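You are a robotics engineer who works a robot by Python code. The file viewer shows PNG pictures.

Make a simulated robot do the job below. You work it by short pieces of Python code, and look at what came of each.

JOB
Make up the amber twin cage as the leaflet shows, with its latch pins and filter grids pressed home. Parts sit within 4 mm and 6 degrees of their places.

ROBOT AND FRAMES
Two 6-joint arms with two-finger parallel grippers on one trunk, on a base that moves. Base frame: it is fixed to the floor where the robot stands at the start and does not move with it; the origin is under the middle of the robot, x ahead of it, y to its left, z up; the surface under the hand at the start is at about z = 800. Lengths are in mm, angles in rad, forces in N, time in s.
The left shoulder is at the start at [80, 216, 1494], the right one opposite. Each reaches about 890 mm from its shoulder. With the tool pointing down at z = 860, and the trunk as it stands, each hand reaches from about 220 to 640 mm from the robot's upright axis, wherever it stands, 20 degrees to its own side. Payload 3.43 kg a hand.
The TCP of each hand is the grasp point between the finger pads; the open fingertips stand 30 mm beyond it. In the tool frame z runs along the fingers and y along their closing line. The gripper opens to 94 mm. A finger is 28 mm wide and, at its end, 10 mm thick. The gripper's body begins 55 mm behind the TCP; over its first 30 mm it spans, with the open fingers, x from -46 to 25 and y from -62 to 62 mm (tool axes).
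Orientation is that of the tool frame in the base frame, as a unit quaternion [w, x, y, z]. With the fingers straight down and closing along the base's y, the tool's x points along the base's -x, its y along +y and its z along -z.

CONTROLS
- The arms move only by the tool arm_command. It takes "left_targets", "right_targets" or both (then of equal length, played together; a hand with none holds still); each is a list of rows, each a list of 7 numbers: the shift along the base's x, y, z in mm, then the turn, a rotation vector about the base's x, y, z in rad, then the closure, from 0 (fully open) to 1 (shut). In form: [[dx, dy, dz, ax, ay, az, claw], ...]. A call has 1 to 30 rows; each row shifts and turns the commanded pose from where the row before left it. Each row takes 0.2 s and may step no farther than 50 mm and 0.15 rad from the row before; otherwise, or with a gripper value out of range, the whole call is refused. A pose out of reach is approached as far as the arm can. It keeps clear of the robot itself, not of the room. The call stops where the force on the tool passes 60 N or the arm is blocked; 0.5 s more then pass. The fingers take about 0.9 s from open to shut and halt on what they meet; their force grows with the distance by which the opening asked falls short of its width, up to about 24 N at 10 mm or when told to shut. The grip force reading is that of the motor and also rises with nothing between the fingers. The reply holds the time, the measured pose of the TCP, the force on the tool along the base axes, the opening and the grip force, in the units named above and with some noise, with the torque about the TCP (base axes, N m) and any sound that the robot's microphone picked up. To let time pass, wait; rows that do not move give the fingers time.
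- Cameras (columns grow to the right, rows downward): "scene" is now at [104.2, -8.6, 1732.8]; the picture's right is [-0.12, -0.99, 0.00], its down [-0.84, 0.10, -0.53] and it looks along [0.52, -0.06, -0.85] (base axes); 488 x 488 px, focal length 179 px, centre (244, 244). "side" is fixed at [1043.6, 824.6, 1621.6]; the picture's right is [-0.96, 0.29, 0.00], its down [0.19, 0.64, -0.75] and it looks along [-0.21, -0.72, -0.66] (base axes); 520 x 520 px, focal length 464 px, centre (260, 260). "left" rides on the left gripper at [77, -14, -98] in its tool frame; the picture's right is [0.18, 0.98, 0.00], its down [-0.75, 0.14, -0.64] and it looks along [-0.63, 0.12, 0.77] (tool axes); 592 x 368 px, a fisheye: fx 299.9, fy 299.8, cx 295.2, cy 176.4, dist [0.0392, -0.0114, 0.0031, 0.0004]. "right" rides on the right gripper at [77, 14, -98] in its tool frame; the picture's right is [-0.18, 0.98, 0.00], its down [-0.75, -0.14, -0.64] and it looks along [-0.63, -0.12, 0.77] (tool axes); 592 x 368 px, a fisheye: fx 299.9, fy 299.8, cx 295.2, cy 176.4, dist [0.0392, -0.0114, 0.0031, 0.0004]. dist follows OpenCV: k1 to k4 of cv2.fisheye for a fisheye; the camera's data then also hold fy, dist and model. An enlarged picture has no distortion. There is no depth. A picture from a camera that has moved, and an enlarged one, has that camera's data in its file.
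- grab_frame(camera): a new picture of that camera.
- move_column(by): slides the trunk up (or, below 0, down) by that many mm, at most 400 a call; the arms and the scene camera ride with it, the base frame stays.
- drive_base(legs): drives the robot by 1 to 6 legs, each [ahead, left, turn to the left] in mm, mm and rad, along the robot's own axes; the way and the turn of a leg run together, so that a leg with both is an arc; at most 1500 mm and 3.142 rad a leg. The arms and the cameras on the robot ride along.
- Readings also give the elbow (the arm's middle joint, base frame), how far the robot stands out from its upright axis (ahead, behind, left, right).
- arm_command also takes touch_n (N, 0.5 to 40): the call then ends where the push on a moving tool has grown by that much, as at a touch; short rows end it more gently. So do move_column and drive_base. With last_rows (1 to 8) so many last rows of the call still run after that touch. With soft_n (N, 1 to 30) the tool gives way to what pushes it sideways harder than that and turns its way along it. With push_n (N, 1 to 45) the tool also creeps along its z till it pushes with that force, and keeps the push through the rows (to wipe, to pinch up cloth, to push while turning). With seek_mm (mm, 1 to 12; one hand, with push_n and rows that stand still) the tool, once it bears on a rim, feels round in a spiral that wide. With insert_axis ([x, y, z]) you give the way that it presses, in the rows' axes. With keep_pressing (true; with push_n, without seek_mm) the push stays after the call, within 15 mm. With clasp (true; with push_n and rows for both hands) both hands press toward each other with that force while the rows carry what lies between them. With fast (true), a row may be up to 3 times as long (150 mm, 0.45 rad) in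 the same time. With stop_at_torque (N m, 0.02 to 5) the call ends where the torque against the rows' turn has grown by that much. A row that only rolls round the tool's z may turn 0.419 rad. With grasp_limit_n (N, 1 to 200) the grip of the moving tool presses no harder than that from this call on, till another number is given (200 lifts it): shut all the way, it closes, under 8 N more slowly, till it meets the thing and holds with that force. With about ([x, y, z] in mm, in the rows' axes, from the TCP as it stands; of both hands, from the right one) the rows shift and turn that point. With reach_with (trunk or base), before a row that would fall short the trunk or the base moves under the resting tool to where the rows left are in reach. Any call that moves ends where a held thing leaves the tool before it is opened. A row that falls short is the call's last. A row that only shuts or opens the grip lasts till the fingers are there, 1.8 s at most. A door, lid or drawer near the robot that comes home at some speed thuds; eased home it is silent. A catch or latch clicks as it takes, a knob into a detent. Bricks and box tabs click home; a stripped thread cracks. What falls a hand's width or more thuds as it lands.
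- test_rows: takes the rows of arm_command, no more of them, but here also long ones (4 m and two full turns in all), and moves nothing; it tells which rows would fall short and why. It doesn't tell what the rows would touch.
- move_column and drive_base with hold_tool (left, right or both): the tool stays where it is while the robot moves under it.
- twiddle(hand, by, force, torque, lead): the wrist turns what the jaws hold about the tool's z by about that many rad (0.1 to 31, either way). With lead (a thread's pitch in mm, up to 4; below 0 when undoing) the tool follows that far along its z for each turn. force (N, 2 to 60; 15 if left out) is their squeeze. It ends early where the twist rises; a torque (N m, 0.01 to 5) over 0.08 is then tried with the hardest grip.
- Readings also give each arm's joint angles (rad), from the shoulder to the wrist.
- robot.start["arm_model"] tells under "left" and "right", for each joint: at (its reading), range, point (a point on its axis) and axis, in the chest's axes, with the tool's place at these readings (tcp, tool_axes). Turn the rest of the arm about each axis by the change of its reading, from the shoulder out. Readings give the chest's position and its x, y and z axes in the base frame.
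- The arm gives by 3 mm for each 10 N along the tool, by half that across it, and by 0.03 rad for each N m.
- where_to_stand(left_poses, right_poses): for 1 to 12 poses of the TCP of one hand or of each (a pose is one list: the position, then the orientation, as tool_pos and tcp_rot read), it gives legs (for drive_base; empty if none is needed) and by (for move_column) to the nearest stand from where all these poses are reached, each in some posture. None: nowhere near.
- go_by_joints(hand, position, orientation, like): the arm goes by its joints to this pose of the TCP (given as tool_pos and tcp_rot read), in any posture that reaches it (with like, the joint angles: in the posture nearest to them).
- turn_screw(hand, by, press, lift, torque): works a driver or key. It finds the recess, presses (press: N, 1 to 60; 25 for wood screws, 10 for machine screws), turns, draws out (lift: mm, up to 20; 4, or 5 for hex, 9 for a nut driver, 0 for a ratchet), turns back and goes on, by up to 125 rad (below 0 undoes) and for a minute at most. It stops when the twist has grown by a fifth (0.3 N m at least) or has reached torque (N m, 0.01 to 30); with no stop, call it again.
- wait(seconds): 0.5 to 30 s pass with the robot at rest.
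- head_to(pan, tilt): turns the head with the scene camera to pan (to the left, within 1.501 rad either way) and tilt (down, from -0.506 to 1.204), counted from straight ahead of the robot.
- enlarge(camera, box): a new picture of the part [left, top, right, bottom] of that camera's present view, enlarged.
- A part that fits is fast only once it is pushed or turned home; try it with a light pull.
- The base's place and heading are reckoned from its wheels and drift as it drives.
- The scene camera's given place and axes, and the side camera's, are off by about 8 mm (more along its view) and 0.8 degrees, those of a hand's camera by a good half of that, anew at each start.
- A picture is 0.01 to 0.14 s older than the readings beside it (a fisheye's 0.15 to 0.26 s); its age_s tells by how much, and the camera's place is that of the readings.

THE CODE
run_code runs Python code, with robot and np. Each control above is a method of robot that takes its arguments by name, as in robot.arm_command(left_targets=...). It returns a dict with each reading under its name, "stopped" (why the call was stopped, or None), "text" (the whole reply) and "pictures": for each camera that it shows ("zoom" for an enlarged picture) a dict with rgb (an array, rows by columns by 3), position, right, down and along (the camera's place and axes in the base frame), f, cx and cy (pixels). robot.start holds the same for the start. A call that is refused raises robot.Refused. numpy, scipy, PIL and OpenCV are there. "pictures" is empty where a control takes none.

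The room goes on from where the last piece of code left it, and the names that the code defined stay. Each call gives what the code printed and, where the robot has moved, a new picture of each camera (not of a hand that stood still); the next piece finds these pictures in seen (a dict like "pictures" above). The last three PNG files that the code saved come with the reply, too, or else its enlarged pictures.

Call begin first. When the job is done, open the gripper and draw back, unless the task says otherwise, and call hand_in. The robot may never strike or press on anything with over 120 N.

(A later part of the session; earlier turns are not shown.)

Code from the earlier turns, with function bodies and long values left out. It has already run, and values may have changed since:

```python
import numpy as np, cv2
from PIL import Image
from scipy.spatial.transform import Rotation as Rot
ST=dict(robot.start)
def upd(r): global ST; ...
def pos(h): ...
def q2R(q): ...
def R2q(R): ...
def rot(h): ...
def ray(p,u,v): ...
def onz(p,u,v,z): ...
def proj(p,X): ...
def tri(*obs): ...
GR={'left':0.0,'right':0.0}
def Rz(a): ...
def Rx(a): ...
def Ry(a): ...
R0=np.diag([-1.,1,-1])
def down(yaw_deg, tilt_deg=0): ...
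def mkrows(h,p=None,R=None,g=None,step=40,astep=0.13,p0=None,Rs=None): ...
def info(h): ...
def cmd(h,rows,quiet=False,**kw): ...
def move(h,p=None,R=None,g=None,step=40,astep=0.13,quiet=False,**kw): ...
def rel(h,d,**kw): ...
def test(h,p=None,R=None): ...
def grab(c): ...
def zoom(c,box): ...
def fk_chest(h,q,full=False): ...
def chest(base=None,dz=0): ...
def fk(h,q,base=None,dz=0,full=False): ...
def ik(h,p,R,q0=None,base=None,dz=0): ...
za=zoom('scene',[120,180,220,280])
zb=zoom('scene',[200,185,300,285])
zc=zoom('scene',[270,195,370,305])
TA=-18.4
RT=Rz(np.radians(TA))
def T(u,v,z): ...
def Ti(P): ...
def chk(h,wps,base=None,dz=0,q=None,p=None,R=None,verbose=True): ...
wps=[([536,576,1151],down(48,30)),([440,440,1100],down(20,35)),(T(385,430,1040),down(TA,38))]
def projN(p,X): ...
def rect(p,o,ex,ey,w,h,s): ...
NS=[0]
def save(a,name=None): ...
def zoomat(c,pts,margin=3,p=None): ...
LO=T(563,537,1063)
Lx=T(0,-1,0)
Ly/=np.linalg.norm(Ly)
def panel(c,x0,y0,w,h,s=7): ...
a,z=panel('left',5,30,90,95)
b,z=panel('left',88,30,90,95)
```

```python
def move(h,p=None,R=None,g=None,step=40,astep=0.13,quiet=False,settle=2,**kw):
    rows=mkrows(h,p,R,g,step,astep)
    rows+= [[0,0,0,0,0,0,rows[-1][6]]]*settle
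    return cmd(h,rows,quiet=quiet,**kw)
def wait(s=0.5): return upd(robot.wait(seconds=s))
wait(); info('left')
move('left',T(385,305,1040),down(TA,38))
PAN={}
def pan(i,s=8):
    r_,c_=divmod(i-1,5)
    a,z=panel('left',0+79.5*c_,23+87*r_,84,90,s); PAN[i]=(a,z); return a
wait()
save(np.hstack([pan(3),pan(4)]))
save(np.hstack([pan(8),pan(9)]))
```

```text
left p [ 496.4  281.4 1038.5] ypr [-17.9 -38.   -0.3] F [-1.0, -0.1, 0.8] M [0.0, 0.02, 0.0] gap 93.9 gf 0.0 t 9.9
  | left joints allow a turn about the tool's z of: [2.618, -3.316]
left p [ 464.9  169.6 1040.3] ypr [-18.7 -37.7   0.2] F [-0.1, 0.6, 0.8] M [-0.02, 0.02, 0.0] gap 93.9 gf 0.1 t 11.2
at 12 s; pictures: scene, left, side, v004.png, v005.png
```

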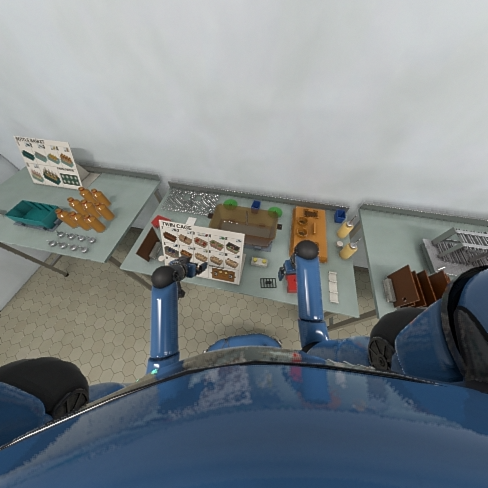

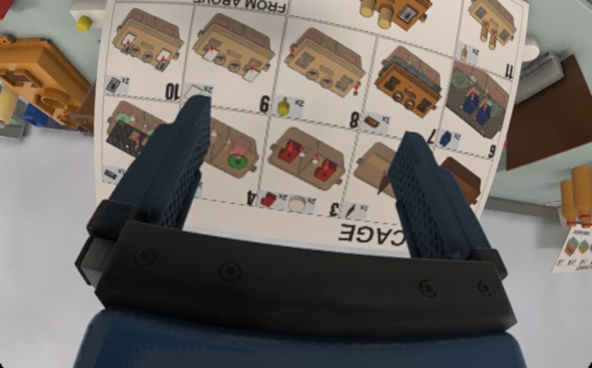

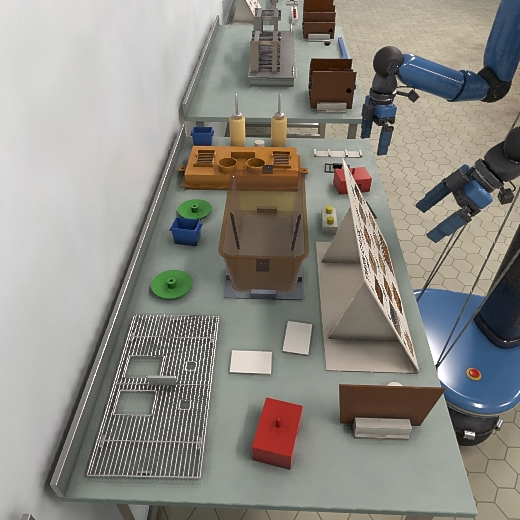

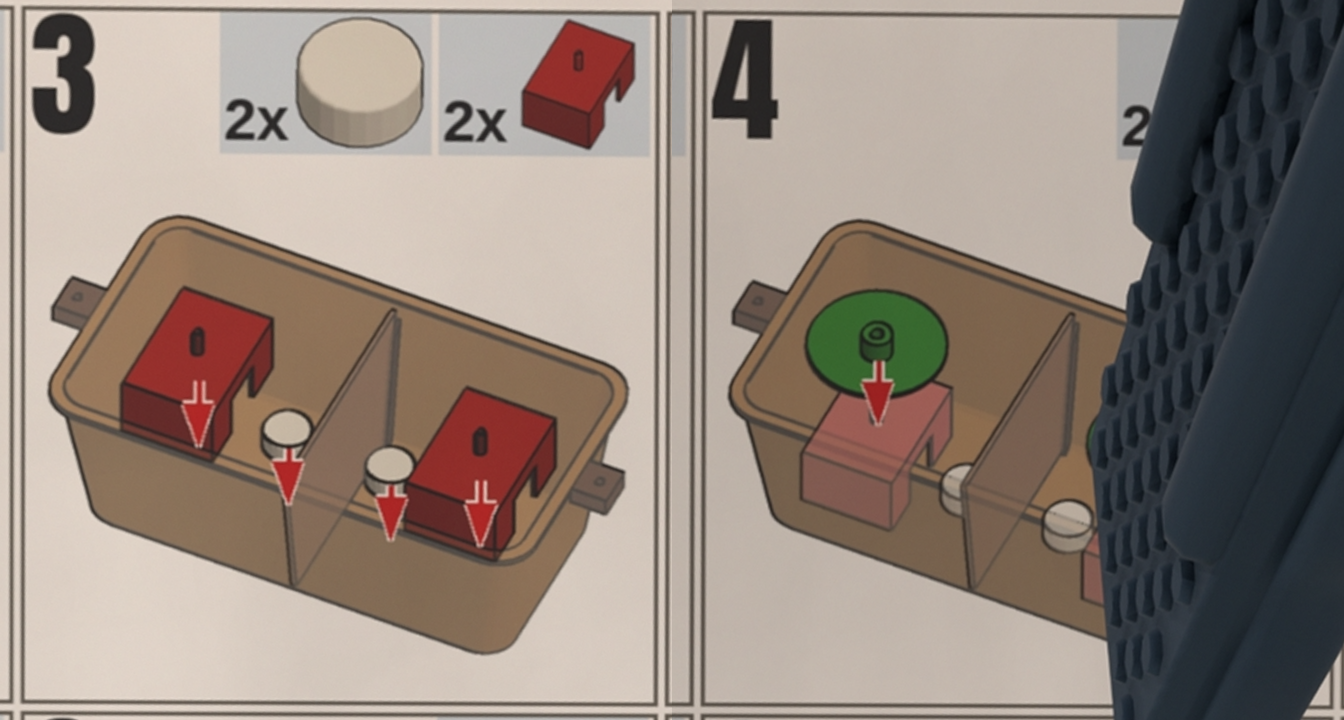

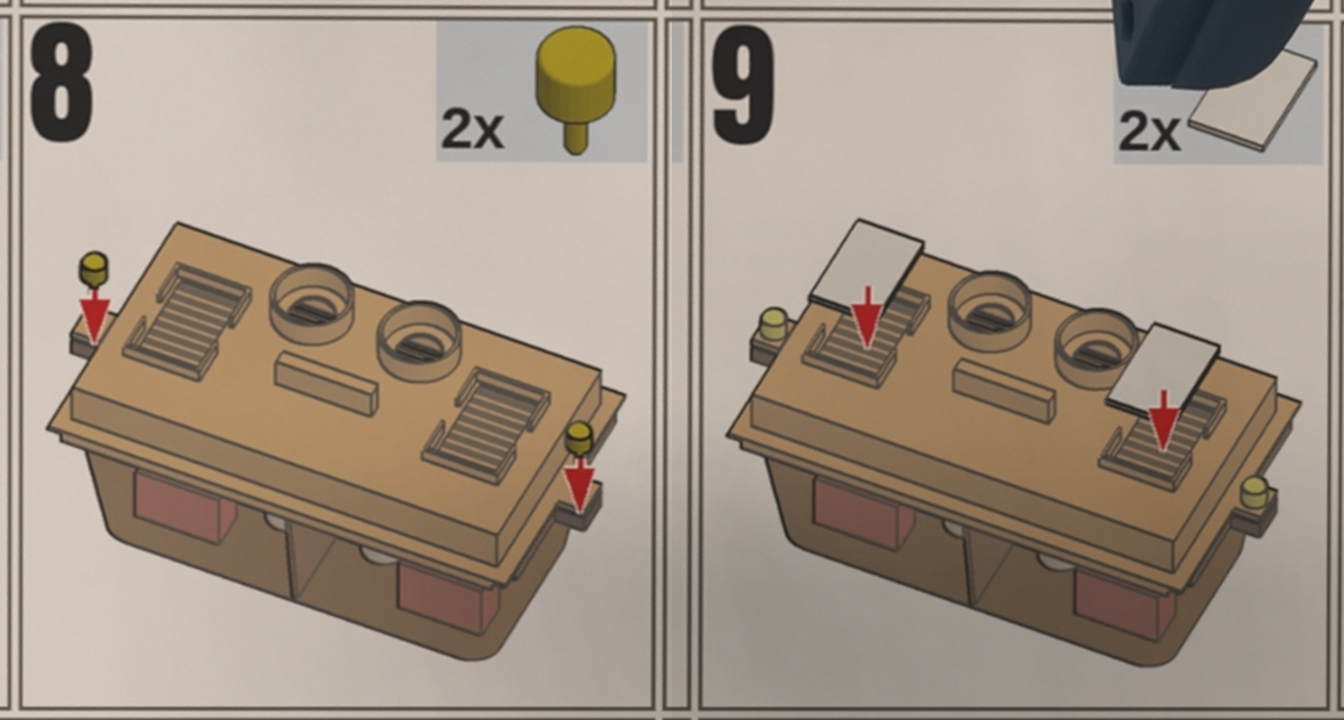

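```python
chk('left',[(T(385,190,1040),down(TA,38))])
move('left',T(385,190,1040),down(TA,38)); wait()
save(np.hstack([pan(4),pan(5)]))
save(np.hstack([pan(9),pan(10)]))
```

```text
[ 425.   59. 1040.] err 0.0 margin 0.40 [-0.48 -0.26  0.    2.16 -0.1  -1.25  0.16] elbow [  28.  242. 1133.]
  | left joints allow a turn about the tool's z of: [3.142, -2.793]
left p [ 425.7   57.  1041.7] ypr [-18.5 -37.7   0.1] F [0.3, 0.1, -1.0] M [0.01, -0.01, 0.01] gap 93.9 gf 0.2 t 12.8
at 13 s; pictures: scene, left, side, v006.png, v007.png
```

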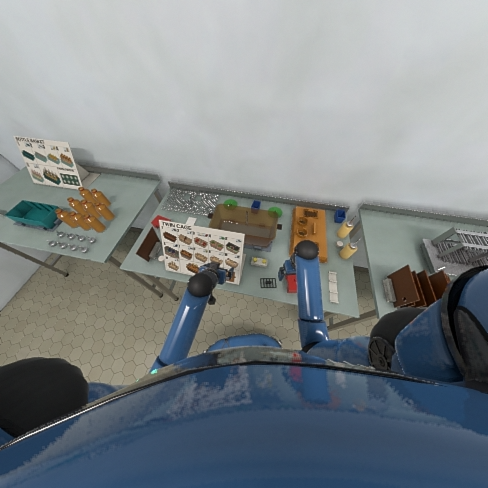

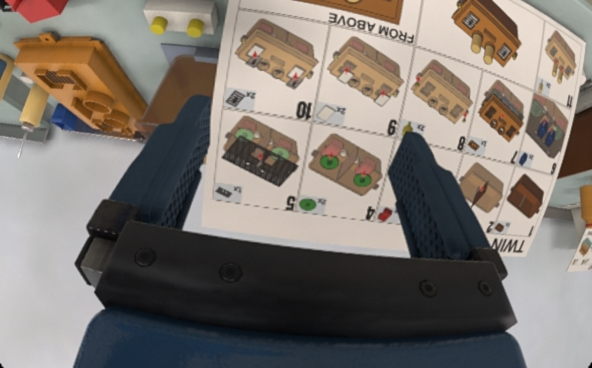

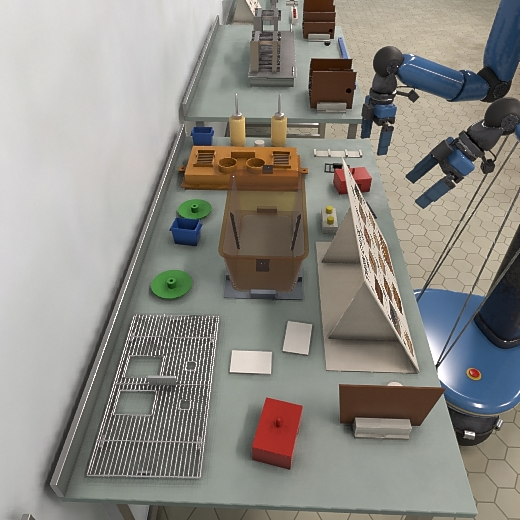

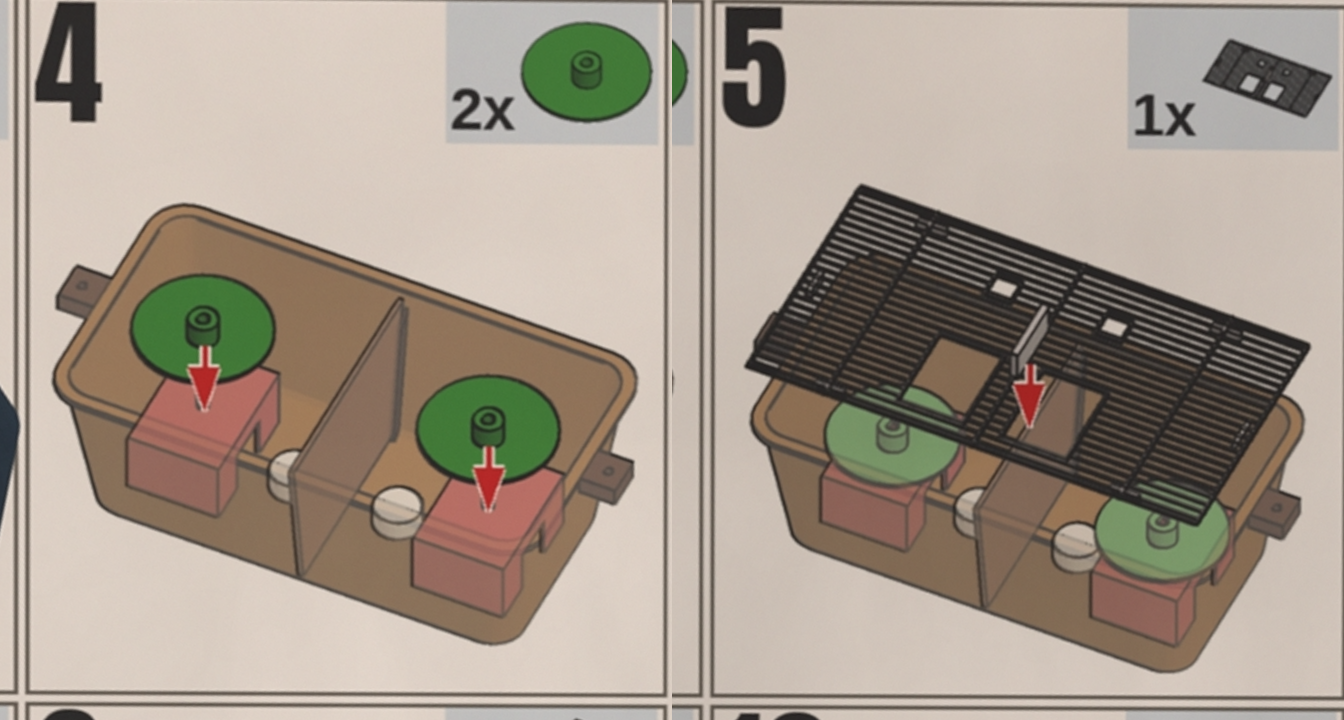

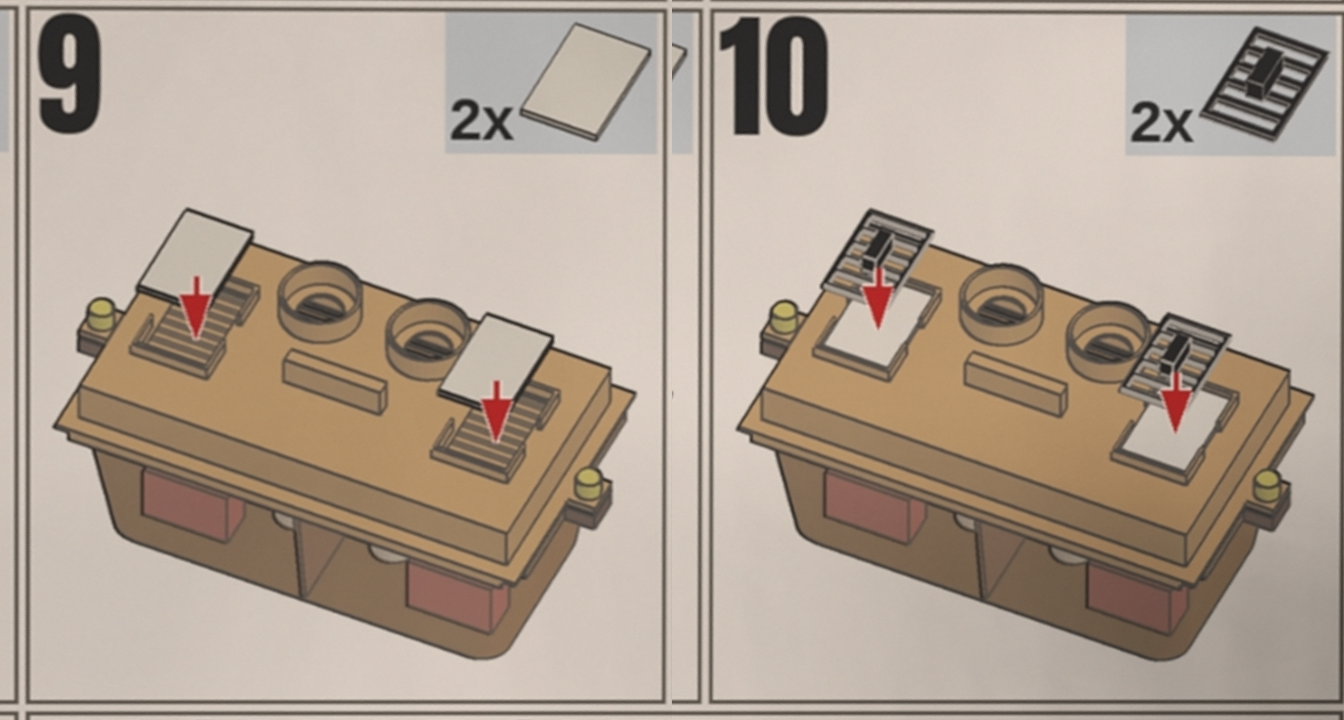

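```python
chk('left',[(T(335,205,950),down(TA,38))])
move('left',T(335,205,950),down(TA,38)); wait()
a,z=panel('left',238,196,165,98,7); PAN['top']=(a,z); save(a)
move('left',T(335,420,950),down(TA,38)); wait()
a,z=panel('left',82,196,160,98,7); PAN['fin']=(a,z); save(a)
save(pan(11))
```

```text
[383.  89. 950.] err 0.0 margin 0.47 [-0.44 -0.42  0.    2.   -0.09 -0.92  0.15] elbow [ -24.  265. 1147.]
  | left joints allow a turn about the tool's z of: [3.142, -2.793]
left p [380.4  90.6 948.5] ypr [-18.  -38.3  -0.2] F [0.3, 0.2, -0.3] M [-0.02, -0.02, 0.04] gap 93.9 gf 0.0 t 14.5
  | left joints allow a turn about the tool's z of: [2.094, -3.84]
left p [449.9 293.9 948.6] ypr [-18.8 -37.8   0.2] F [-0.9, 0.0, -0.2] M [0.01, -0.03, -0.01] gap 93.9 gf 0.1 t 16.9
at 17 s; pictures: scene, left, side, v008.png, v009.png, v010.png
```

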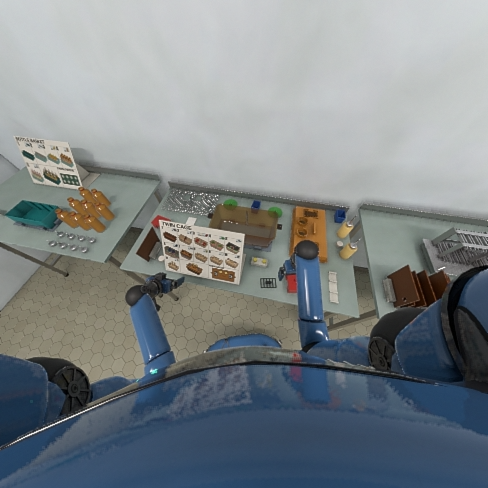

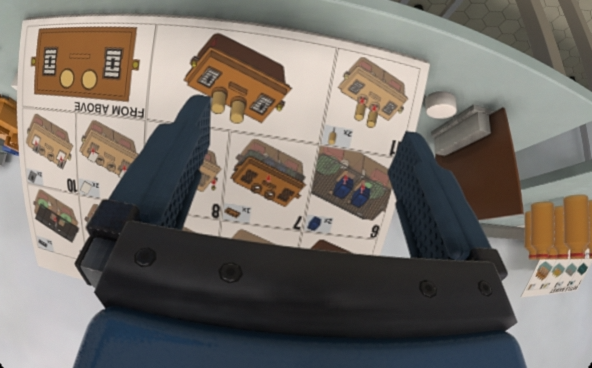

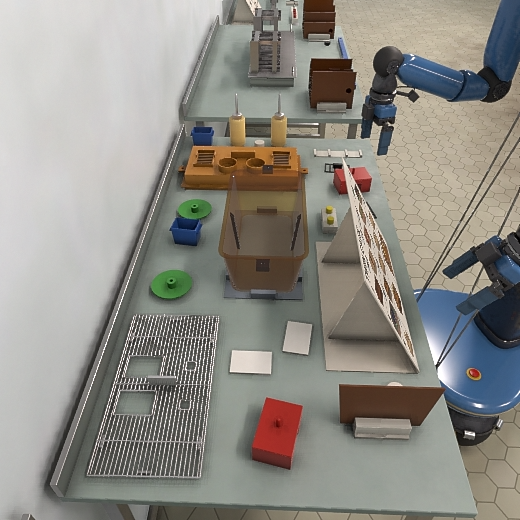

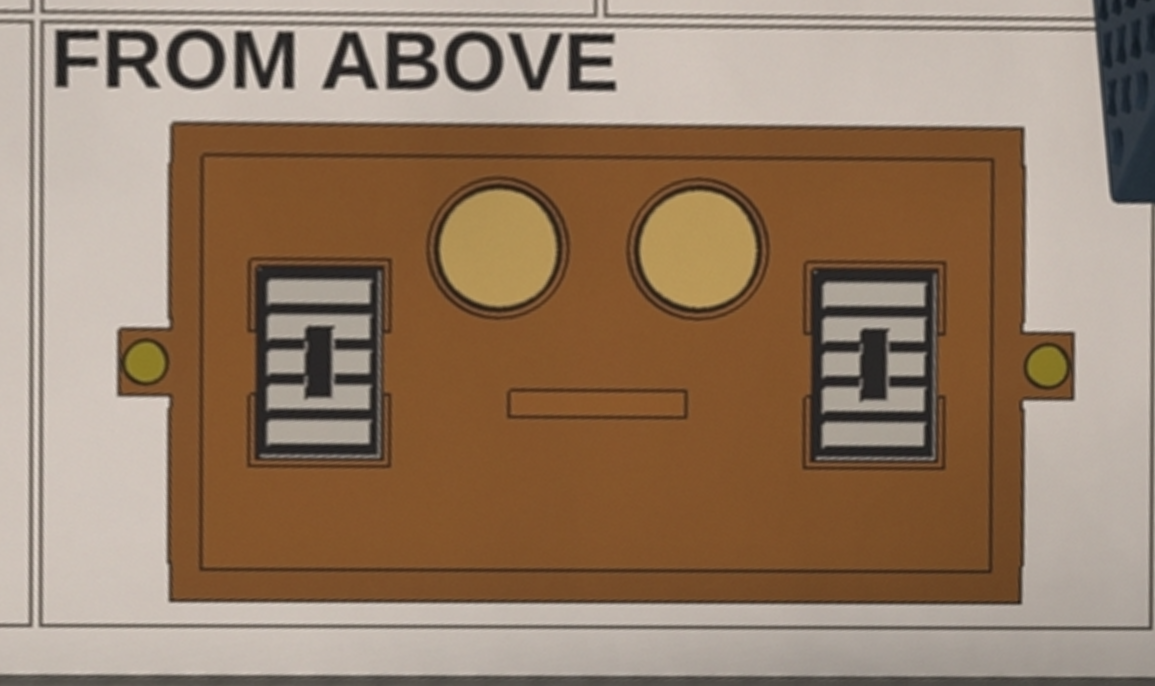

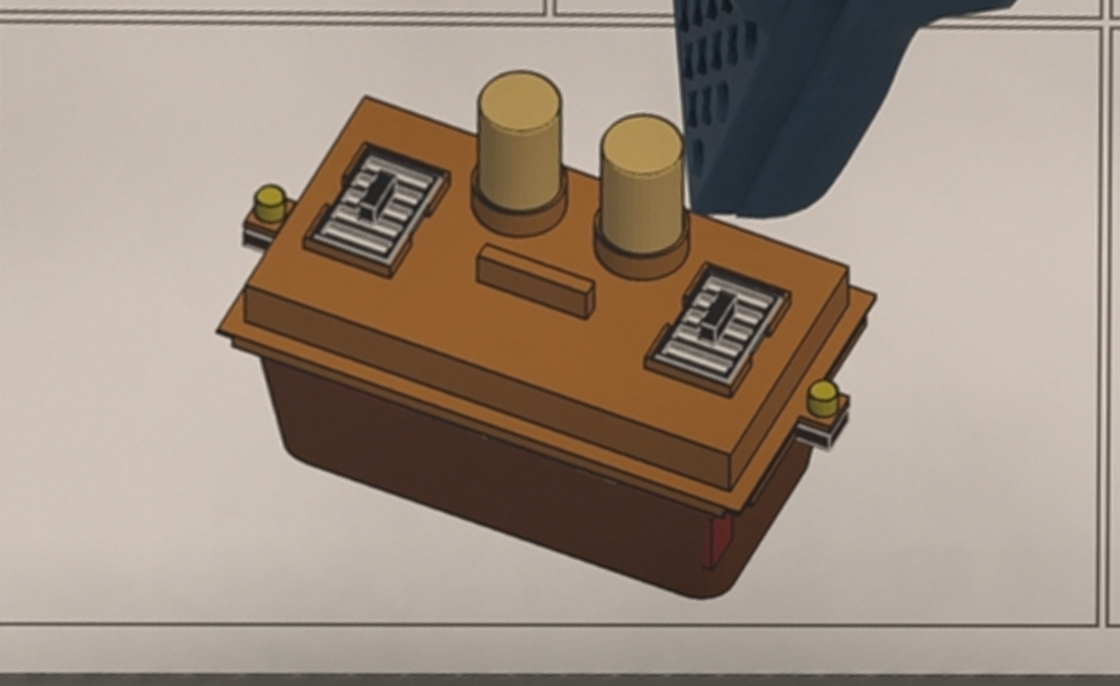

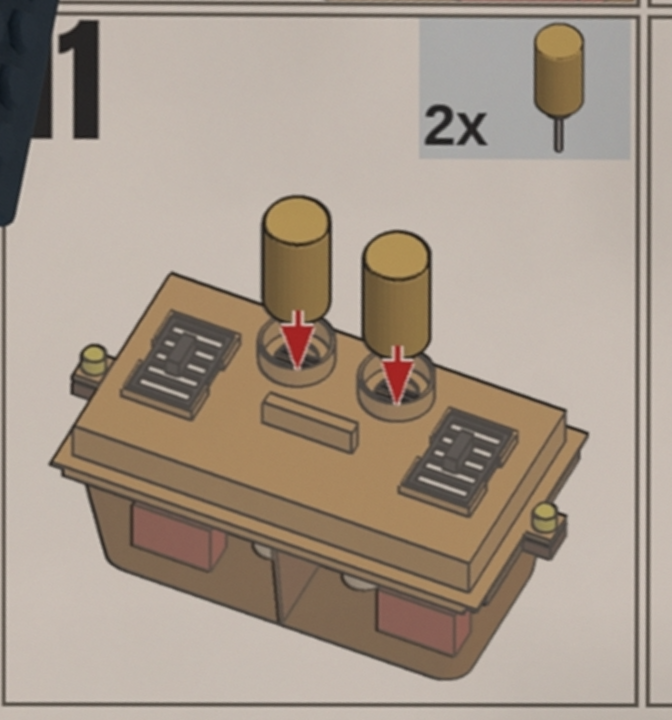

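```python
wps=[(T(310,430,1000),down(0,0)),(T(310,430,1000),down(-75,0)),(T(310,430,1000),down(-145,0))]
if chk('left',wps):
    for p,R in wps: move('left',p,R)
wait(); L1=grab('left')
```

```text
[ 430.  310. 1000.] err 0.0 margin 0.09 [ 0.26  0.04  0.    1.88 -0.   -1.91 -0.26] elbow [ 129.  229. 1133.]
[ 430.  310. 1000.] err 0.0 margin 0.09 [ 0.26  0.04  0.    1.88 -0.   -1.91 -1.57] elbow [ 129.  229. 1133.]
[ 430.  310. 1000.] err 0.0 margin 0.09 [ 0.26  0.04  0.    1.88 -0.   -1.91 -2.79] elbow [ 129.  229. 1133.]
  | left joints allow a turn about the tool's z of: [2.618, -3.142]
left p [ 431.   309.1 1001.5] ypr [0.3 0.1 0.3] F [-0.8, 0.6, -0.6] M [-0.01, 0.01, 0.02] gap 93.9 gf 0.1 t 19.3
  | left joints allow a turn about the tool's z of: [1.396, -4.538]
left p [ 429.7  310.3 1000.7] ypr [-75.   -0.2  -0.3] F [0.3, -0.6, -0.2] M [0.0, 0.0, -0.02] gap 93.9 gf 0.0 t 22.0
  | left joints allow a turn about the tool's z of: [0.175, -5.76]
left p [427.9 311.  997.4] ypr [-145.1    0.1    0.4] F [-0.6, 0.0, -0.5] M [0.0, 0.02, -0.01] gap 93.9 gf 0.0 t 24.5
at 25 s; pictures: scene, left, side
```

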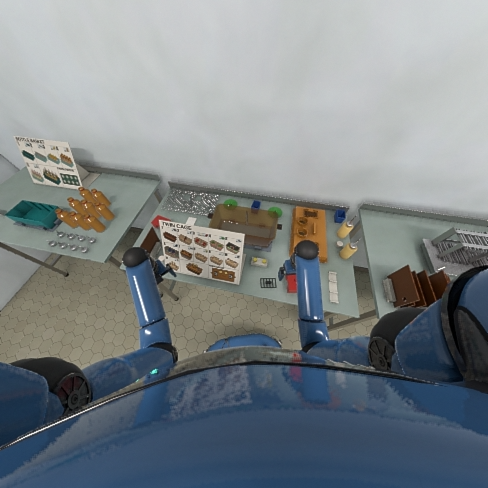

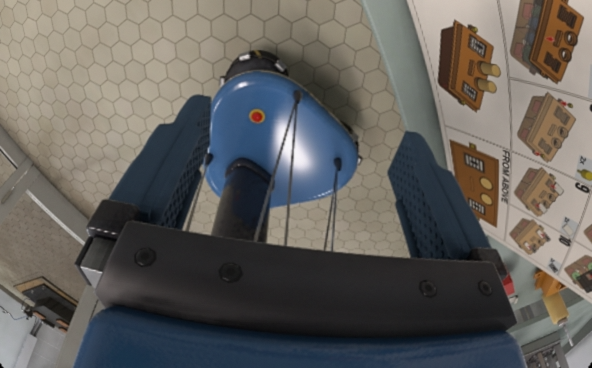

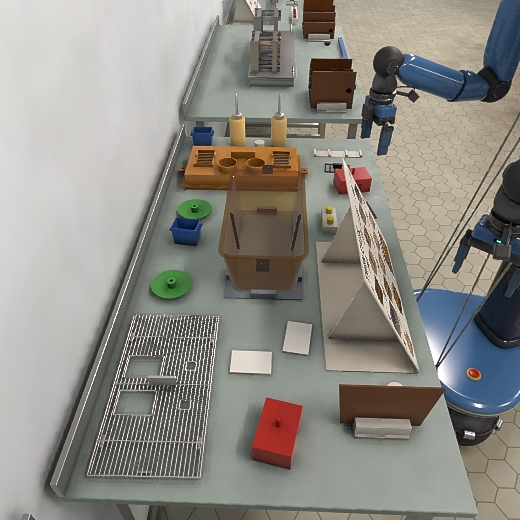

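```python
sd=seen['side']
print(tri((L1,297,97),(sd,435,372)),tri((L1,338,165),(sd,411,305)),tri((L1,257,116),(sd,474,374)))
def plane(p,a,b):
    o,d1=ray(p,*a);o,d2=ray(p,*b);n=np.cross(d1,d2);return n/np.linalg.norm(n),o
def line2(pa,a1,a2,pb,b1,b2,zs):
    n1,o1=plane(pa,a1,a2);n2,o2=plane(pb,b1,b2)
    return [np.linalg.solve(np.array([n1,n2,[0,0,1]]),[n1@o1,n2@o2,z]).round() for z in zs]
z=zoom('side',[380,100,520,400]); zl=zoom('left',[190,40,380,260])
```

```text
(array([232.764, 114.059, 320.219]), [12.0, 12.0]) (array([ 193.711, -115.863,  388.918]), [1.9, 1.9]) (array([ 83.172, 137.376, 273.722]), [11.6, 11.6])
at 25 s; pictures: 087_zoom.png, 088_zoom.png
```

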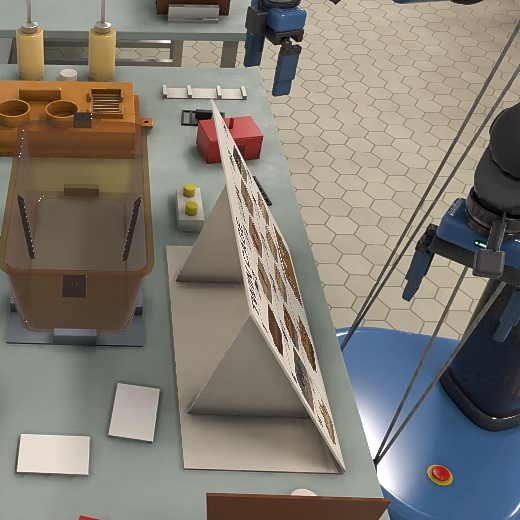

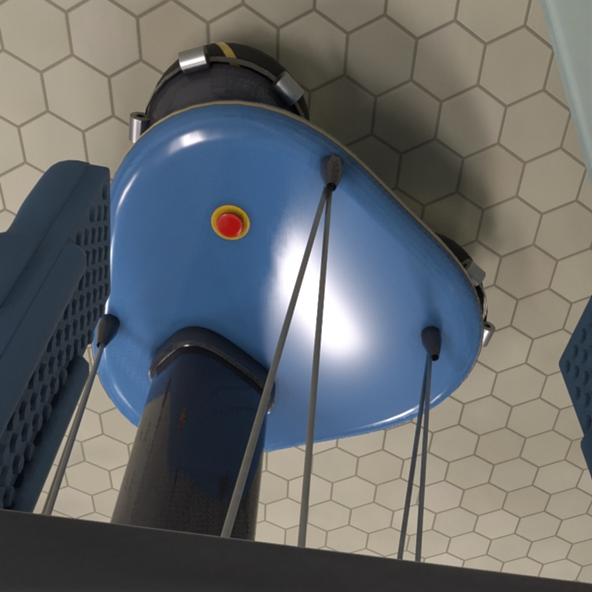

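```python
zs=[330,800,1060,1300]
print(line2(z,(377,462),(466,270),zl,(330,190),(302,545),zs))
print(line2(z,(377,462),(503,285),zl,(330,190),(227,535),zs))
print(line2(z,(342,347),(520,18),zl,(430,360),(420,560),zs))
print(line2(z,(342,347),(520,58),zl,(430,360),(401,557),zs))
for p,R in [(T(310,430,1000),down(-75,0)),(T(310,430,1000),down(0,0))]: move('left',p,R)
```

```text
[array([710., 521., 330.]), array([435., 306., 800.]), array([ 282.,  187., 1060.]), array([ 141.,   77., 1300.])]
[array([-581., -381.,  330.]), array([-394., -194.,  800.]), array([-290.,  -91., 1060.]), array([-195.,    5., 1300.])]
[array([270., -44., 330.]), array([171., -51., 800.]), array([ 116.,  -55., 1060.]), array([  66.,  -59., 1300.])]
[array([320., -14., 330.]), array([109., -82., 800.]), array([  -7., -119., 1060.]), array([-114., -154., 1300.])]
  | left joints allow a turn about the tool's z of: [1.396, -4.538]
left p [ 430.9  307.9 1003.4] ypr [-74.9  -0.1  -0.3] F [0.9, 0.4, -0.6] M [-0.01, 0.0, 0.03] gap 93.9 gf 0.1 t 27.6
  | left joints allow a turn about the tool's z of: [2.618, -3.142]
left p [431.5 311.1 997.5] ypr [0.1 0.3 0.1] F [0.4, 0.4, -0.4] M [0.03, -0.01, 0.01] gap 93.9 gf 0.2 t 30.3
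at 30 s; pictures: scene, left, side
```

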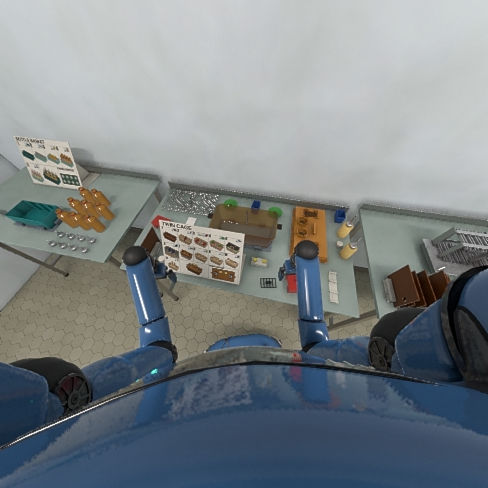

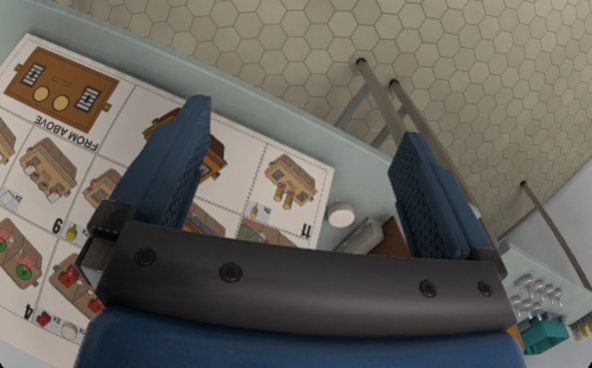

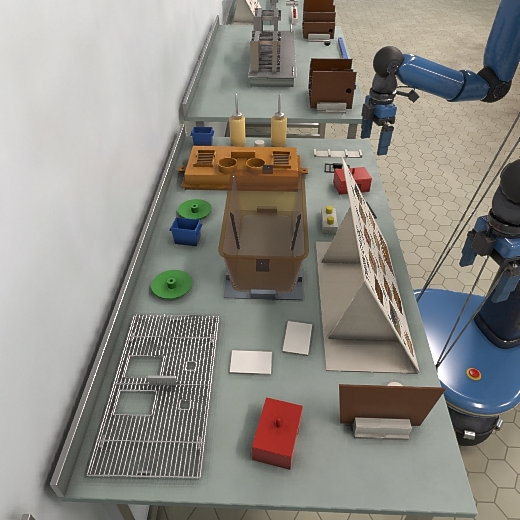

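```python
def P_(n,r): 
    if isinstance(r,tuple): print(n,Ti(r[0]).round(),r[1])
    else: print(n,Ti(r).round())
P_('lugL',tri((zb,50,150),(sd,263,265)));P_('lugR',tri((zb,389,204),(sd,268,170)))
P_('green1',tri((zb,148,90),(sd,171,281)));P_('green2',tri((zb,367,128),(sd,195,206)))
P_('blue1',tri((zb,273,95),(sd,186,224)));P_('blue2',tri((zc,334,80),(sd,203,132)))
P_('pinL',tri((zb,270,361),(sd,330,218)));P_('pinR',tri((zb,314,370),(sd,329,209)))
P_('bot1tip',tri((zc,405,91),(sd,236,94)));P_('bot2tip',tri((zc,426,190),(sd,279,94)))
P_('puck2',tri((zc,331,215),(sd,259,143)));P_('puck1',tri((za,202,383),(sd,395,385)))
P_('hutL',onz(sd,278,421,850));P_('hutR',onz(zc,135,375,850))
P_('divTop',tri((za,158,227),(sd,339,385)));P_('divTop',tri((za,76,359),(sd,445,388)))
P_('lidhandle',tri((zc,220,148),(sd,243,154)))
P_('gridhandle',tri((za,343,92),(sd,162,378)))
for n,(u,v) in dict(pad1=(251,362),pad2=(297,338),gridA=(88,476),gridB=(202,477),gridC=(219,316),gridD=(134,316),tblNL=(474,516),tblFL=(60,495),tblFR=(188,137),tblNR=(363,140)).items(): P_(n,onz(sd,u,v,800))
P_('fg1',onz(zb,333,473,810)); P_('rackfar',onz(zc,300,345,810)); P_('racknear',onz(zc,308,473,810))
P_('lidc',onz(zc,110,270,810));P_('lidc',onz(zc,278,298,810));P_('lidc',onz(zc,124,60,810))
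```

```text
lugL [743. 359. 934.] [3.8, 3.8]
lugR [741. -46. 934.] [0.7, 0.7]
green1 [969. 302. 823.] [4.4, 4.4]
green2 [954. -13. 827.] [2.2, 2.2]
blue1 [956. 120. 862.] [3.0, 3.0]
blue2 [ 980. -419.  867.] [3.0, 3.0]
pinL [563.  55. 843.] [2.4, 2.4]
pinR [562.   5. 839.] [0.9, 0.9]
bot1tip [ 857. -440.  993.] [1.5, 1.5]
bot2tip [ 710. -447.  992.] [1.8, 1.8]
puck2 [ 778. -422.  823.] [0.7, 0.7]
puck1 [471. 581. 820.] [6.6, 6.6]
hutL [710. 679. 850.]
hutR [ 482. -168.  850.]
divTop [604. 656. 929.] [4.5, 4.5]
divTop [424. 657. 931.] [3.9, 3.9]
lidhandle [ 826. -260.  867.] [0.5, 0.5]
gridhandle [939. 585. 834.] [1.0, 1.0]
pad1 [767. 516. 800.]
pad2 [667. 448. 800.]
gridA [1041.  765.  800.]
gridB [842. 761. 800.]
gridC [848. 388. 800.]
gridD [1047.  394.  800.]
tblNL [387. 811. 800.]
tblFL [1079.  798.  800.]
tblFR [1051. -506.  800.]
tblNR [ 391. -502.  800.]
fg1 [455. -34. 810.]
rackfar [ 581. -376.  810.]
racknear [ 421. -377.  810.]
lidc [ 639. -136.  810.]
lidc [ 642. -352.  810.]
lidc [1018. -131.  810.]
at 30 s; pictures: none, as the robot has not moved
```

```python
# obstacles: name -> (centre in table frame, half sizes, R in table frame)
def box(u0,u1,v0,v1,z0,z1): return (np.array([u0+u1,v0+v1,z0+z1])/2.,np.array([u1-u0,v1-v0,z1-z0])/2.,np.eye(3))
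OB=dict(table=box(387,1080,-505,811,740,800),wall=box(1085,1200,-2000,2000,0,2500),lip=box(1050,1085,-505,811,800,845),
 leaf=(np.array([489,327,931.]),np.array([4,213,154.]),Ry(np.radians(30.1))),
 leafprop=box(480,600,165,490,800,900),leafprop2=box(520,570,165,490,800,990),
 tub=box(642,842,-30,342,800,937),lugs=box(727,757,-60,372,920,937),
 div=box(424,604,652,661,800,931),divh=box(460,568,632,681,800,830),
 hutL=box(670,750,625,735,800,865),hutR=box(435,530,-205,-130,800,865),
 lid=box(620,1030,-352,-133,800,868),bot1=box(830,884,-467,-413,800,994),bot2=box(683,737,-474,-420,800,994),
 blue1=box(925,990,85,155,800,865),blue2=box(945,1015,-455,-385,800,867),pins=box(540,585,-15,75,800,845))
def boxdist(X,b):
    c,hs,R=b; Y=np.abs((X-c)@R)-hs
    return np.linalg.norm(np.maximum(Y,0),axis=1)+np.minimum(Y.max(axis=1),0)
def toolpts(h,gap=94):
    s=-1 if h=='left' else 1
    P=[]
    for x in(-46,-22,0,25):
        for y in np.linspace(-62,62,6):
            for z in(-55,-85,-120): P.append([x,y,z,0])
    for sg in(-1,1):
        for x in(-14,14):
            for z,t in((30,10),(10,12),(-10,16),(-35,18),(-55,18)):
                P.append([x,sg*gap/2,z,0]);P.append([x,sg*(gap/2+t),z,0])
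    P.append([84,s*16,-108,28])
    return np.array(P,float)
def armsph(h,q,base=None,dz=0,gap=94):
    P,R,pts=fk(h,q,base,dz,True);S=[];lab=[]
    for a,b,r,n in((pts[1],pts[3],62,'upper'),(pts[3],pts[4],58,'fore'),(pts[4],pts[5],52,'fore'),(pts[5],P-R[:,2]*150,46,'wrist')):
        for t in np.linspace(0,1,8): S.append([*(a+(b-a)*t),r]);lab.append(n)
    tp=toolpts(h,gap)
    for x in tp: S.append([*(P+R@x[:3]),x[3]]);lab.append('cam' if x[3] else('body' if x[2]<-54 else 'finger'))
    return np.array(S),lab
WOFF=[0.,0.,0.]  # table frame origin in the (drifting) base frame
def T(u,v,z): return RT@np.array([u,v,z],float)+np.array(WOFF)
def Ti(P): return (np.array(P,float)-np.array(WOFF))@RT
def clear(h,q,base=None,dz=0,skip=(),gap=94):
    S,lab=armsph(h,q,base,dz,gap);X=Ti(S[:,:3]);best=(1e9,'','')
    for n,b in OB.items():
        d=boxdist(X,b)-S[:,3]
        if n in skip: d=np.where([l in('finger','body','cam') for l in lab],1e9,d)
        i=int(np.argmin(d))
        if d[i]<best[0]: best=(round(float(d[i])),n,lab[i])
    return best
def chk(h,wps,base=None,dz=0,q=None,p=None,R=None,verbose=True,skip=(),mind=15,gap=94):
    q=ST[h+'_joint angles'] if q is None else q
    if base is None and dz==0 and p is None: p=pos(h);R=rot(h)
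    elif p is None: p,R=fk(h,q,base,dz)
    ok=True
    for (pn,Rn) in wps:
        pn=np.array(pn,float);rv=Rot.from_matrix(Rn@R.T).as_rotvec()
        n=int(max(1,np.ceil(np.linalg.norm(pn-p)/35),np.ceil(np.linalg.norm(rv)/0.15)));we=0;wm=9;wc=(1e9,'','')
        for i in range(1,n+1):
            q,e,m=ik(h,p+(pn-p)*i/n,Rot.from_rotvec(rv*i/n).as_matrix()@R,q,base,dz);we=max(we,e);wm=min(wm,m)
            wc=min(wc,clear(h,q,base,dz,skip,gap))
        if verbose: print(Ti(pn).round(0),'err %.1f mar %.2f'%(we,wm),q.round(2),'clr',wc)
        ok&=(we<1 and wc[0]>=mind);p,R=pn,Rn
    chk.q=q
    return ok
def path(h,wps,skip=(),mind=15,gap=94,**kw):
    if not chk(h,wps,skip=skip,mind=mind,gap=gap): print('NOT RUN'); return False
    rows=[];p=pos(h);R=rot(h)
    for pn,Rn in wps:
        rows+=mkrows(h,pn,Rn,p0=p,Rs=R,step=kw.get('step',40),astep=kw.get('astep',0.13));p,R=np.array(pn,float),Rn
    rows+=[[0,0,0,0,0,0,GR[h]]]*2
    r=cmd(h,rows); return not r['stopped']
def D(yaw=0,tilt=0,roll=0): return down(TA+yaw,tilt)@Rz(np.radians(roll))
calL=[(T(340,330,980),D(0,35)),(T(340,380,980),D(0,35,50)),(T(340,400,980),D(-15,35,85)),(T(340,280,980),D(0,35,-50)),(T(340,260,980),D(15,35,-85)),(T(350,450,1000),D(-35,40)),(T(350,230,1000),D(30,40)),(T(330,330,900),D(0,62)),(T(390,330,1050),D(0,12)),(T(310,330,1040),D(0,35))]
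chk('left',calL)
```

```text
[340. 330. 980.] err 0.0 mar 0.22 [ 0.11 -0.33  0.    2.05  0.27 -1.16 -0.47] clr (116, 'leaf', 'finger')
[340. 380. 980.] err 0.0 mar 0.53 [ 0.29 -0.26  0.    1.99  0.36 -1.23 -1.52] clr (100, 'leaf', 'finger')
[340. 400. 980.] err 0.0 mar 0.52 [ 0.42 -0.16  0.    1.91  0.51 -1.41 -2.49] clr (96, 'leaf', 'finger')
[340. 280. 980.] err 0.0 mar 0.49 [-0.09 -0.38  0.    2.08  0.15 -1.11  0.62] clr (96, 'leaf', 'finger')
[340. 260. 980.] err 0.0 mar 0.48 [-0.32 -0.38  0.    2.08 -0.17 -1.11  1.78] clr (96, 'leaf', 'finger')
[ 350.  450. 1000.] err 0.0 mar 0.33 [ 0.58  0.06  0.    1.7   0.7  -1.68 -1.41] clr (94, 'leaf', 'finger')
[ 350.  230. 1000.] err 0.0 mar 0.44 [-0.6  -0.33  0.    2.07 -0.51 -1.26  0.84] clr (97, 'leaf', 'finger')
[330. 330. 900.] err 0.0 mar 0.53 [ 0.3  -0.41  0.    1.6   1.24 -0.57 -1.51] clr (82, 'table', 'finger')
[ 390.  330. 1050.] err 0.0 mar 0.15 [-0.03  0.05  0.    2.01  0.06 -1.86 -0.26] clr (91, 'leaf', 'finger')
[ 310.  330. 1040.] err 0.0 mar 0.29 [ 0.18 -0.39  0.    2.28  0.28 -1.34 -0.48] clr (131, 'leaf', 'finger')
at 30 s; pictures: none, as the robot has not moved
```

```python
def cmd(h,rows,quiet=False,**kw):
    r=None
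    for i in range(0,len(rows),30):
        r=upd(robot.arm_command(**{h+'_targets':rows[i:i+30]},**kw))
        GR[h]=rows[min(i+29,len(rows)-1)][6]
        if r['stopped']:
            print('STOPPED:',r['stopped']); break
        if 'out of reach' in r['text']: r['stopped']='reach'; quiet=False; break
    extra=[l for l in r['text'].split('\n') if not any(l.startswith(s) for s in ('clock','left_','right_','trunk travel','robot x','stands out','chest ','head pan','at ','left joints allow','right joints allow'))]
    if extra: print('  |',' | '.join(extra))
    if not quiet: info(h)
    return r
def info(h):
    R=RT.T@rot(h)
    e=Rot.from_matrix(R@R0.T).as_euler('ZYX',degrees=True)
    print(h,'uvz',Ti(pos(h)).round(1),'ypr',e.round(1),'F',(np.array(ST[h+'_contact_force'])@RT).round(1),'M',(np.array(ST[h+'_moment'])@RT).round(2),'gap',ST[h+'_finger_gap'],'gf',ST[h+'_grasp_force'],'t',ST['clock'])
CL=[]
for p,R in calL:
    r=move('left',p,R,quiet=True)
    if r['stopped']: break
    wait(0.6); g=grab('left'); g['tool']=(pos('left'),rot('left')); CL.append(g)
info('left')
print(CL[-1]['position'],repr(CL[-1]['right'].tolist()),CL[-1]['dist'].tolist())
save(np.vstack([np.hstack([rect(g,LO-10*Lx-10*Ly,Lx,Ly,440,320,0.7) for g in CL[i:i+5]]) for i in (0,5)]))
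```

```text
left uvz [ 310.3  328.3 1038.6] ypr [  0.5 -35.   -0.5] F [0.1 0.  0. ] M [-0.01 -0.03  0.  ] gap 93.9 gf 0.1 t 60.5
[ 280.5  238.7 1075.3] [0.1614, 0.9806, -0.1112] [0.0392, -0.0114, 0.0031, 0.0004]
at 61 s; pictures: scene, left, side, v011.png
```

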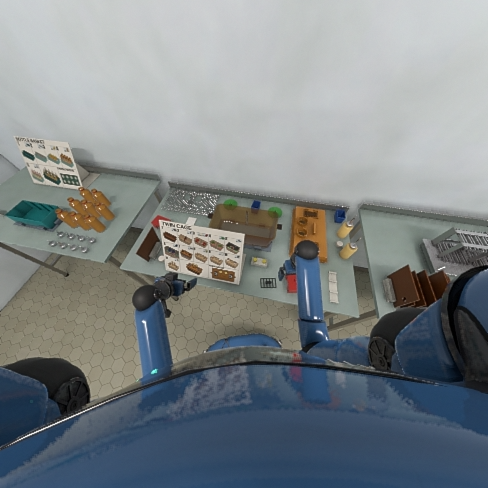

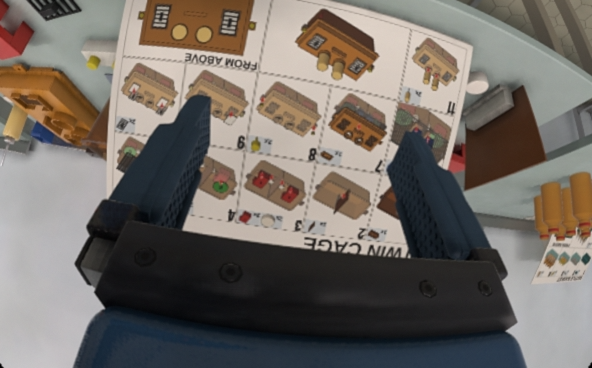

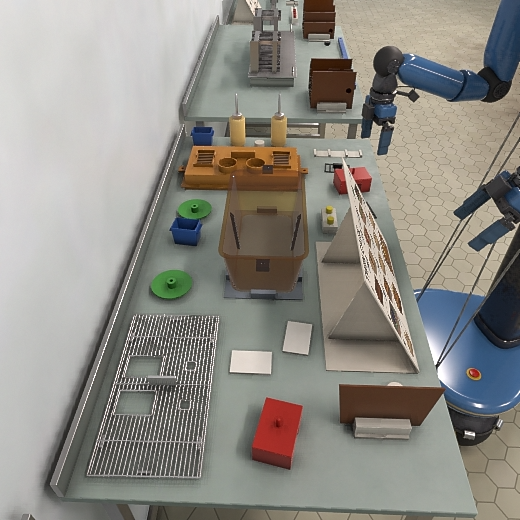

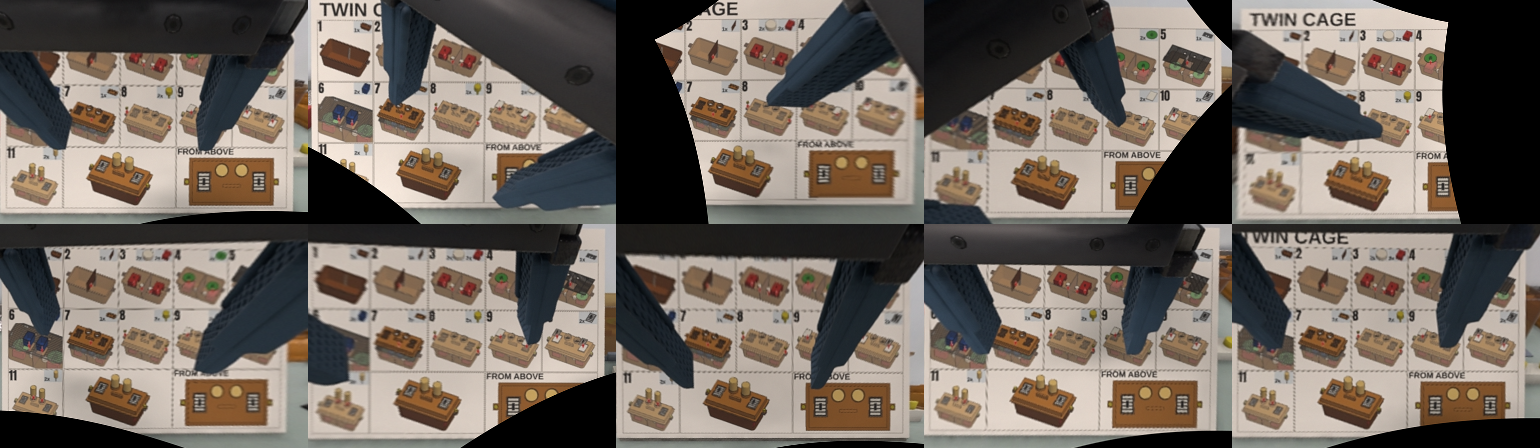

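```python
path('left',[(T(230,520,1060),D(20,20))])
calR=[(T(330,250,980),D(10,35)),(T(330,300,980),D(10,35,50)),(T(330,330,980),D(0,35,85)),(T(330,240,980),D(10,35,-50)),(T(340,220,980),D(25,35,-85)),(T(340,330,1000),D(-15,35)),(T(350,200,1000),D(35,40)),(T(330,270,900),D(15,62)),(T(390,270,1050),D(10,12)),(T(310,270,1040),D(10,35))]
pre=[(T(340,0,1020),D(10,20))]
CR=[]
if chk('right',pre+calR):
    move('right',*pre[0])
    for p,R in calR:
        r=move('right',p,R,quiet=True)
        if r['stopped']: break
        wait(0.6); g=grab('right'); g['tool']=(pos('right'),rot('right')); CR.append(g)
    info('right')
    save(np.vstack([np.hstack([rect(g,LO-10*Lx-10*Ly,Lx,Ly,440,320,0.7) for g in CR[i:i+5]]) for i in (0,5)]))
```

```text
[ 230.  520. 1060.] err 0.0 mar 0.21 [ 0.72 -0.06  0.    2.14  0.23 -1.8  -0.61] clr (182, 'leaf', 'finger')
left uvz [ 232.7  524.2 1058.6] ypr [ 19.9 -20.    0.3] F [ 0.5  0.2 -0.3] M [0.   0.   0.01] gap 93.9 gf 0.0 t 62.5
[ 340.   -0. 1020.] err 0.0 mar 0.15 [-0.6  -0.39  0.    2.29 -0.24 -1.64  0.7 ] clr (108, 'hutR', 'finger')
[330. 250. 980.] err 0.0 mar 0.34 [-1.08  0.16  0.    1.54 -0.57 -1.49  1.21] clr (117, 'leaf', 'finger')
[330. 300. 980.] err 0.0 mar 0.53 [-1.1   0.31  0.    1.34 -0.58 -1.45  2.13] clr (113, 'leaf', 'finger')
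[330. 330. 980.] err 0.0 mar 0.05 [-1.12  0.47  0.    1.09 -0.61 -1.49  2.95] clr (106, 'leaf', 'finger')
[330. 240. 980.] err 0.0 mar 0.20 [-1.08  0.14  0.    1.57 -0.57 -1.49  0.33] clr (106, 'leaf', 'finger')
[340. 220. 980.] err 0.0 mar 0.54 [-1.    0.01  0.    1.72 -0.47 -1.34 -0.58] clr (97, 'leaf', 'finger')
[ 340.  330. 1000.] err 0.0 mar 0.39 [-1.1   0.58  0.    0.97 -0.61 -1.62  1.67] clr (97, 'leaf', 'finger')
[ 350.  200. 1000.] err 0.0 mar 0.41 [-0.94 -0.1   0.    1.87 -0.43 -1.21  0.68] clr (94, 'leaf', 'finger')
[330. 270. 900.] err 0.0 mar 0.65 [-1.22  0.24  0.    0.93 -1.19 -1.15  1.81] clr (75, 'leaf', 'finger')
[ 390.  270. 1050.] err 0.0 mar 0.21 [-0.82  0.4   0.    1.52 -0.18 -1.8   0.91] clr (79, 'leaf', 'finger')
[ 310.  270. 1040.] err 0.0 mar 0.26 [-1.13  0.23  0.    1.64 -0.58 -1.66  1.16] clr (123, 'leaf', 'finger')
right uvz [ 340.     0.8 1021.4] ypr [ 10.  -20.2  -0. ] F [ 0.1 -0.7 -0.6] M [-0.    0.01 -0.03] gap 93.9 gf 0.1 t 64.1
  | right hand out of reach, approached as far as the arm can: row 6 (row 6: the arm would meet the robot's body; short by 25.0 mm and 0.017 rad)
right uvz [331.9 190.8 988.9] ypr [  9.9 -31.2  -0.4] F [-0.1 -0.  -0.6] M [ 0.02  0.03 -0.02] gap 93.9 gf 0.1 t 65.7
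right uvz [331.9 190.8 988.9] ypr [  9.9 -31.2  -0.4] F [-0.1 -0.  -0.6] M [ 0.02  0.03 -0.02] gap 93.9 gf 0.1 t 65.7
Traceback (most recent call last):
  File "code20", line 13, in <module>
    save(np.vstack([np.hstack([rect(g,LO-10*Lx-10*Ly,Lx,Ly,440,320,0.7) for g in CR[i:i+5]]) for i in (0,5)]))
                    ~~~~~~~~~^^^^^^^^^^^^^^^^^^^^^^^^^^^^^^^^^^^^^^^^^^^^^^^^^^^^^^^^^^^^^^^
ValueError: need at least one array to concatenate
at 66 s; pictures: scene, right, left, side
```

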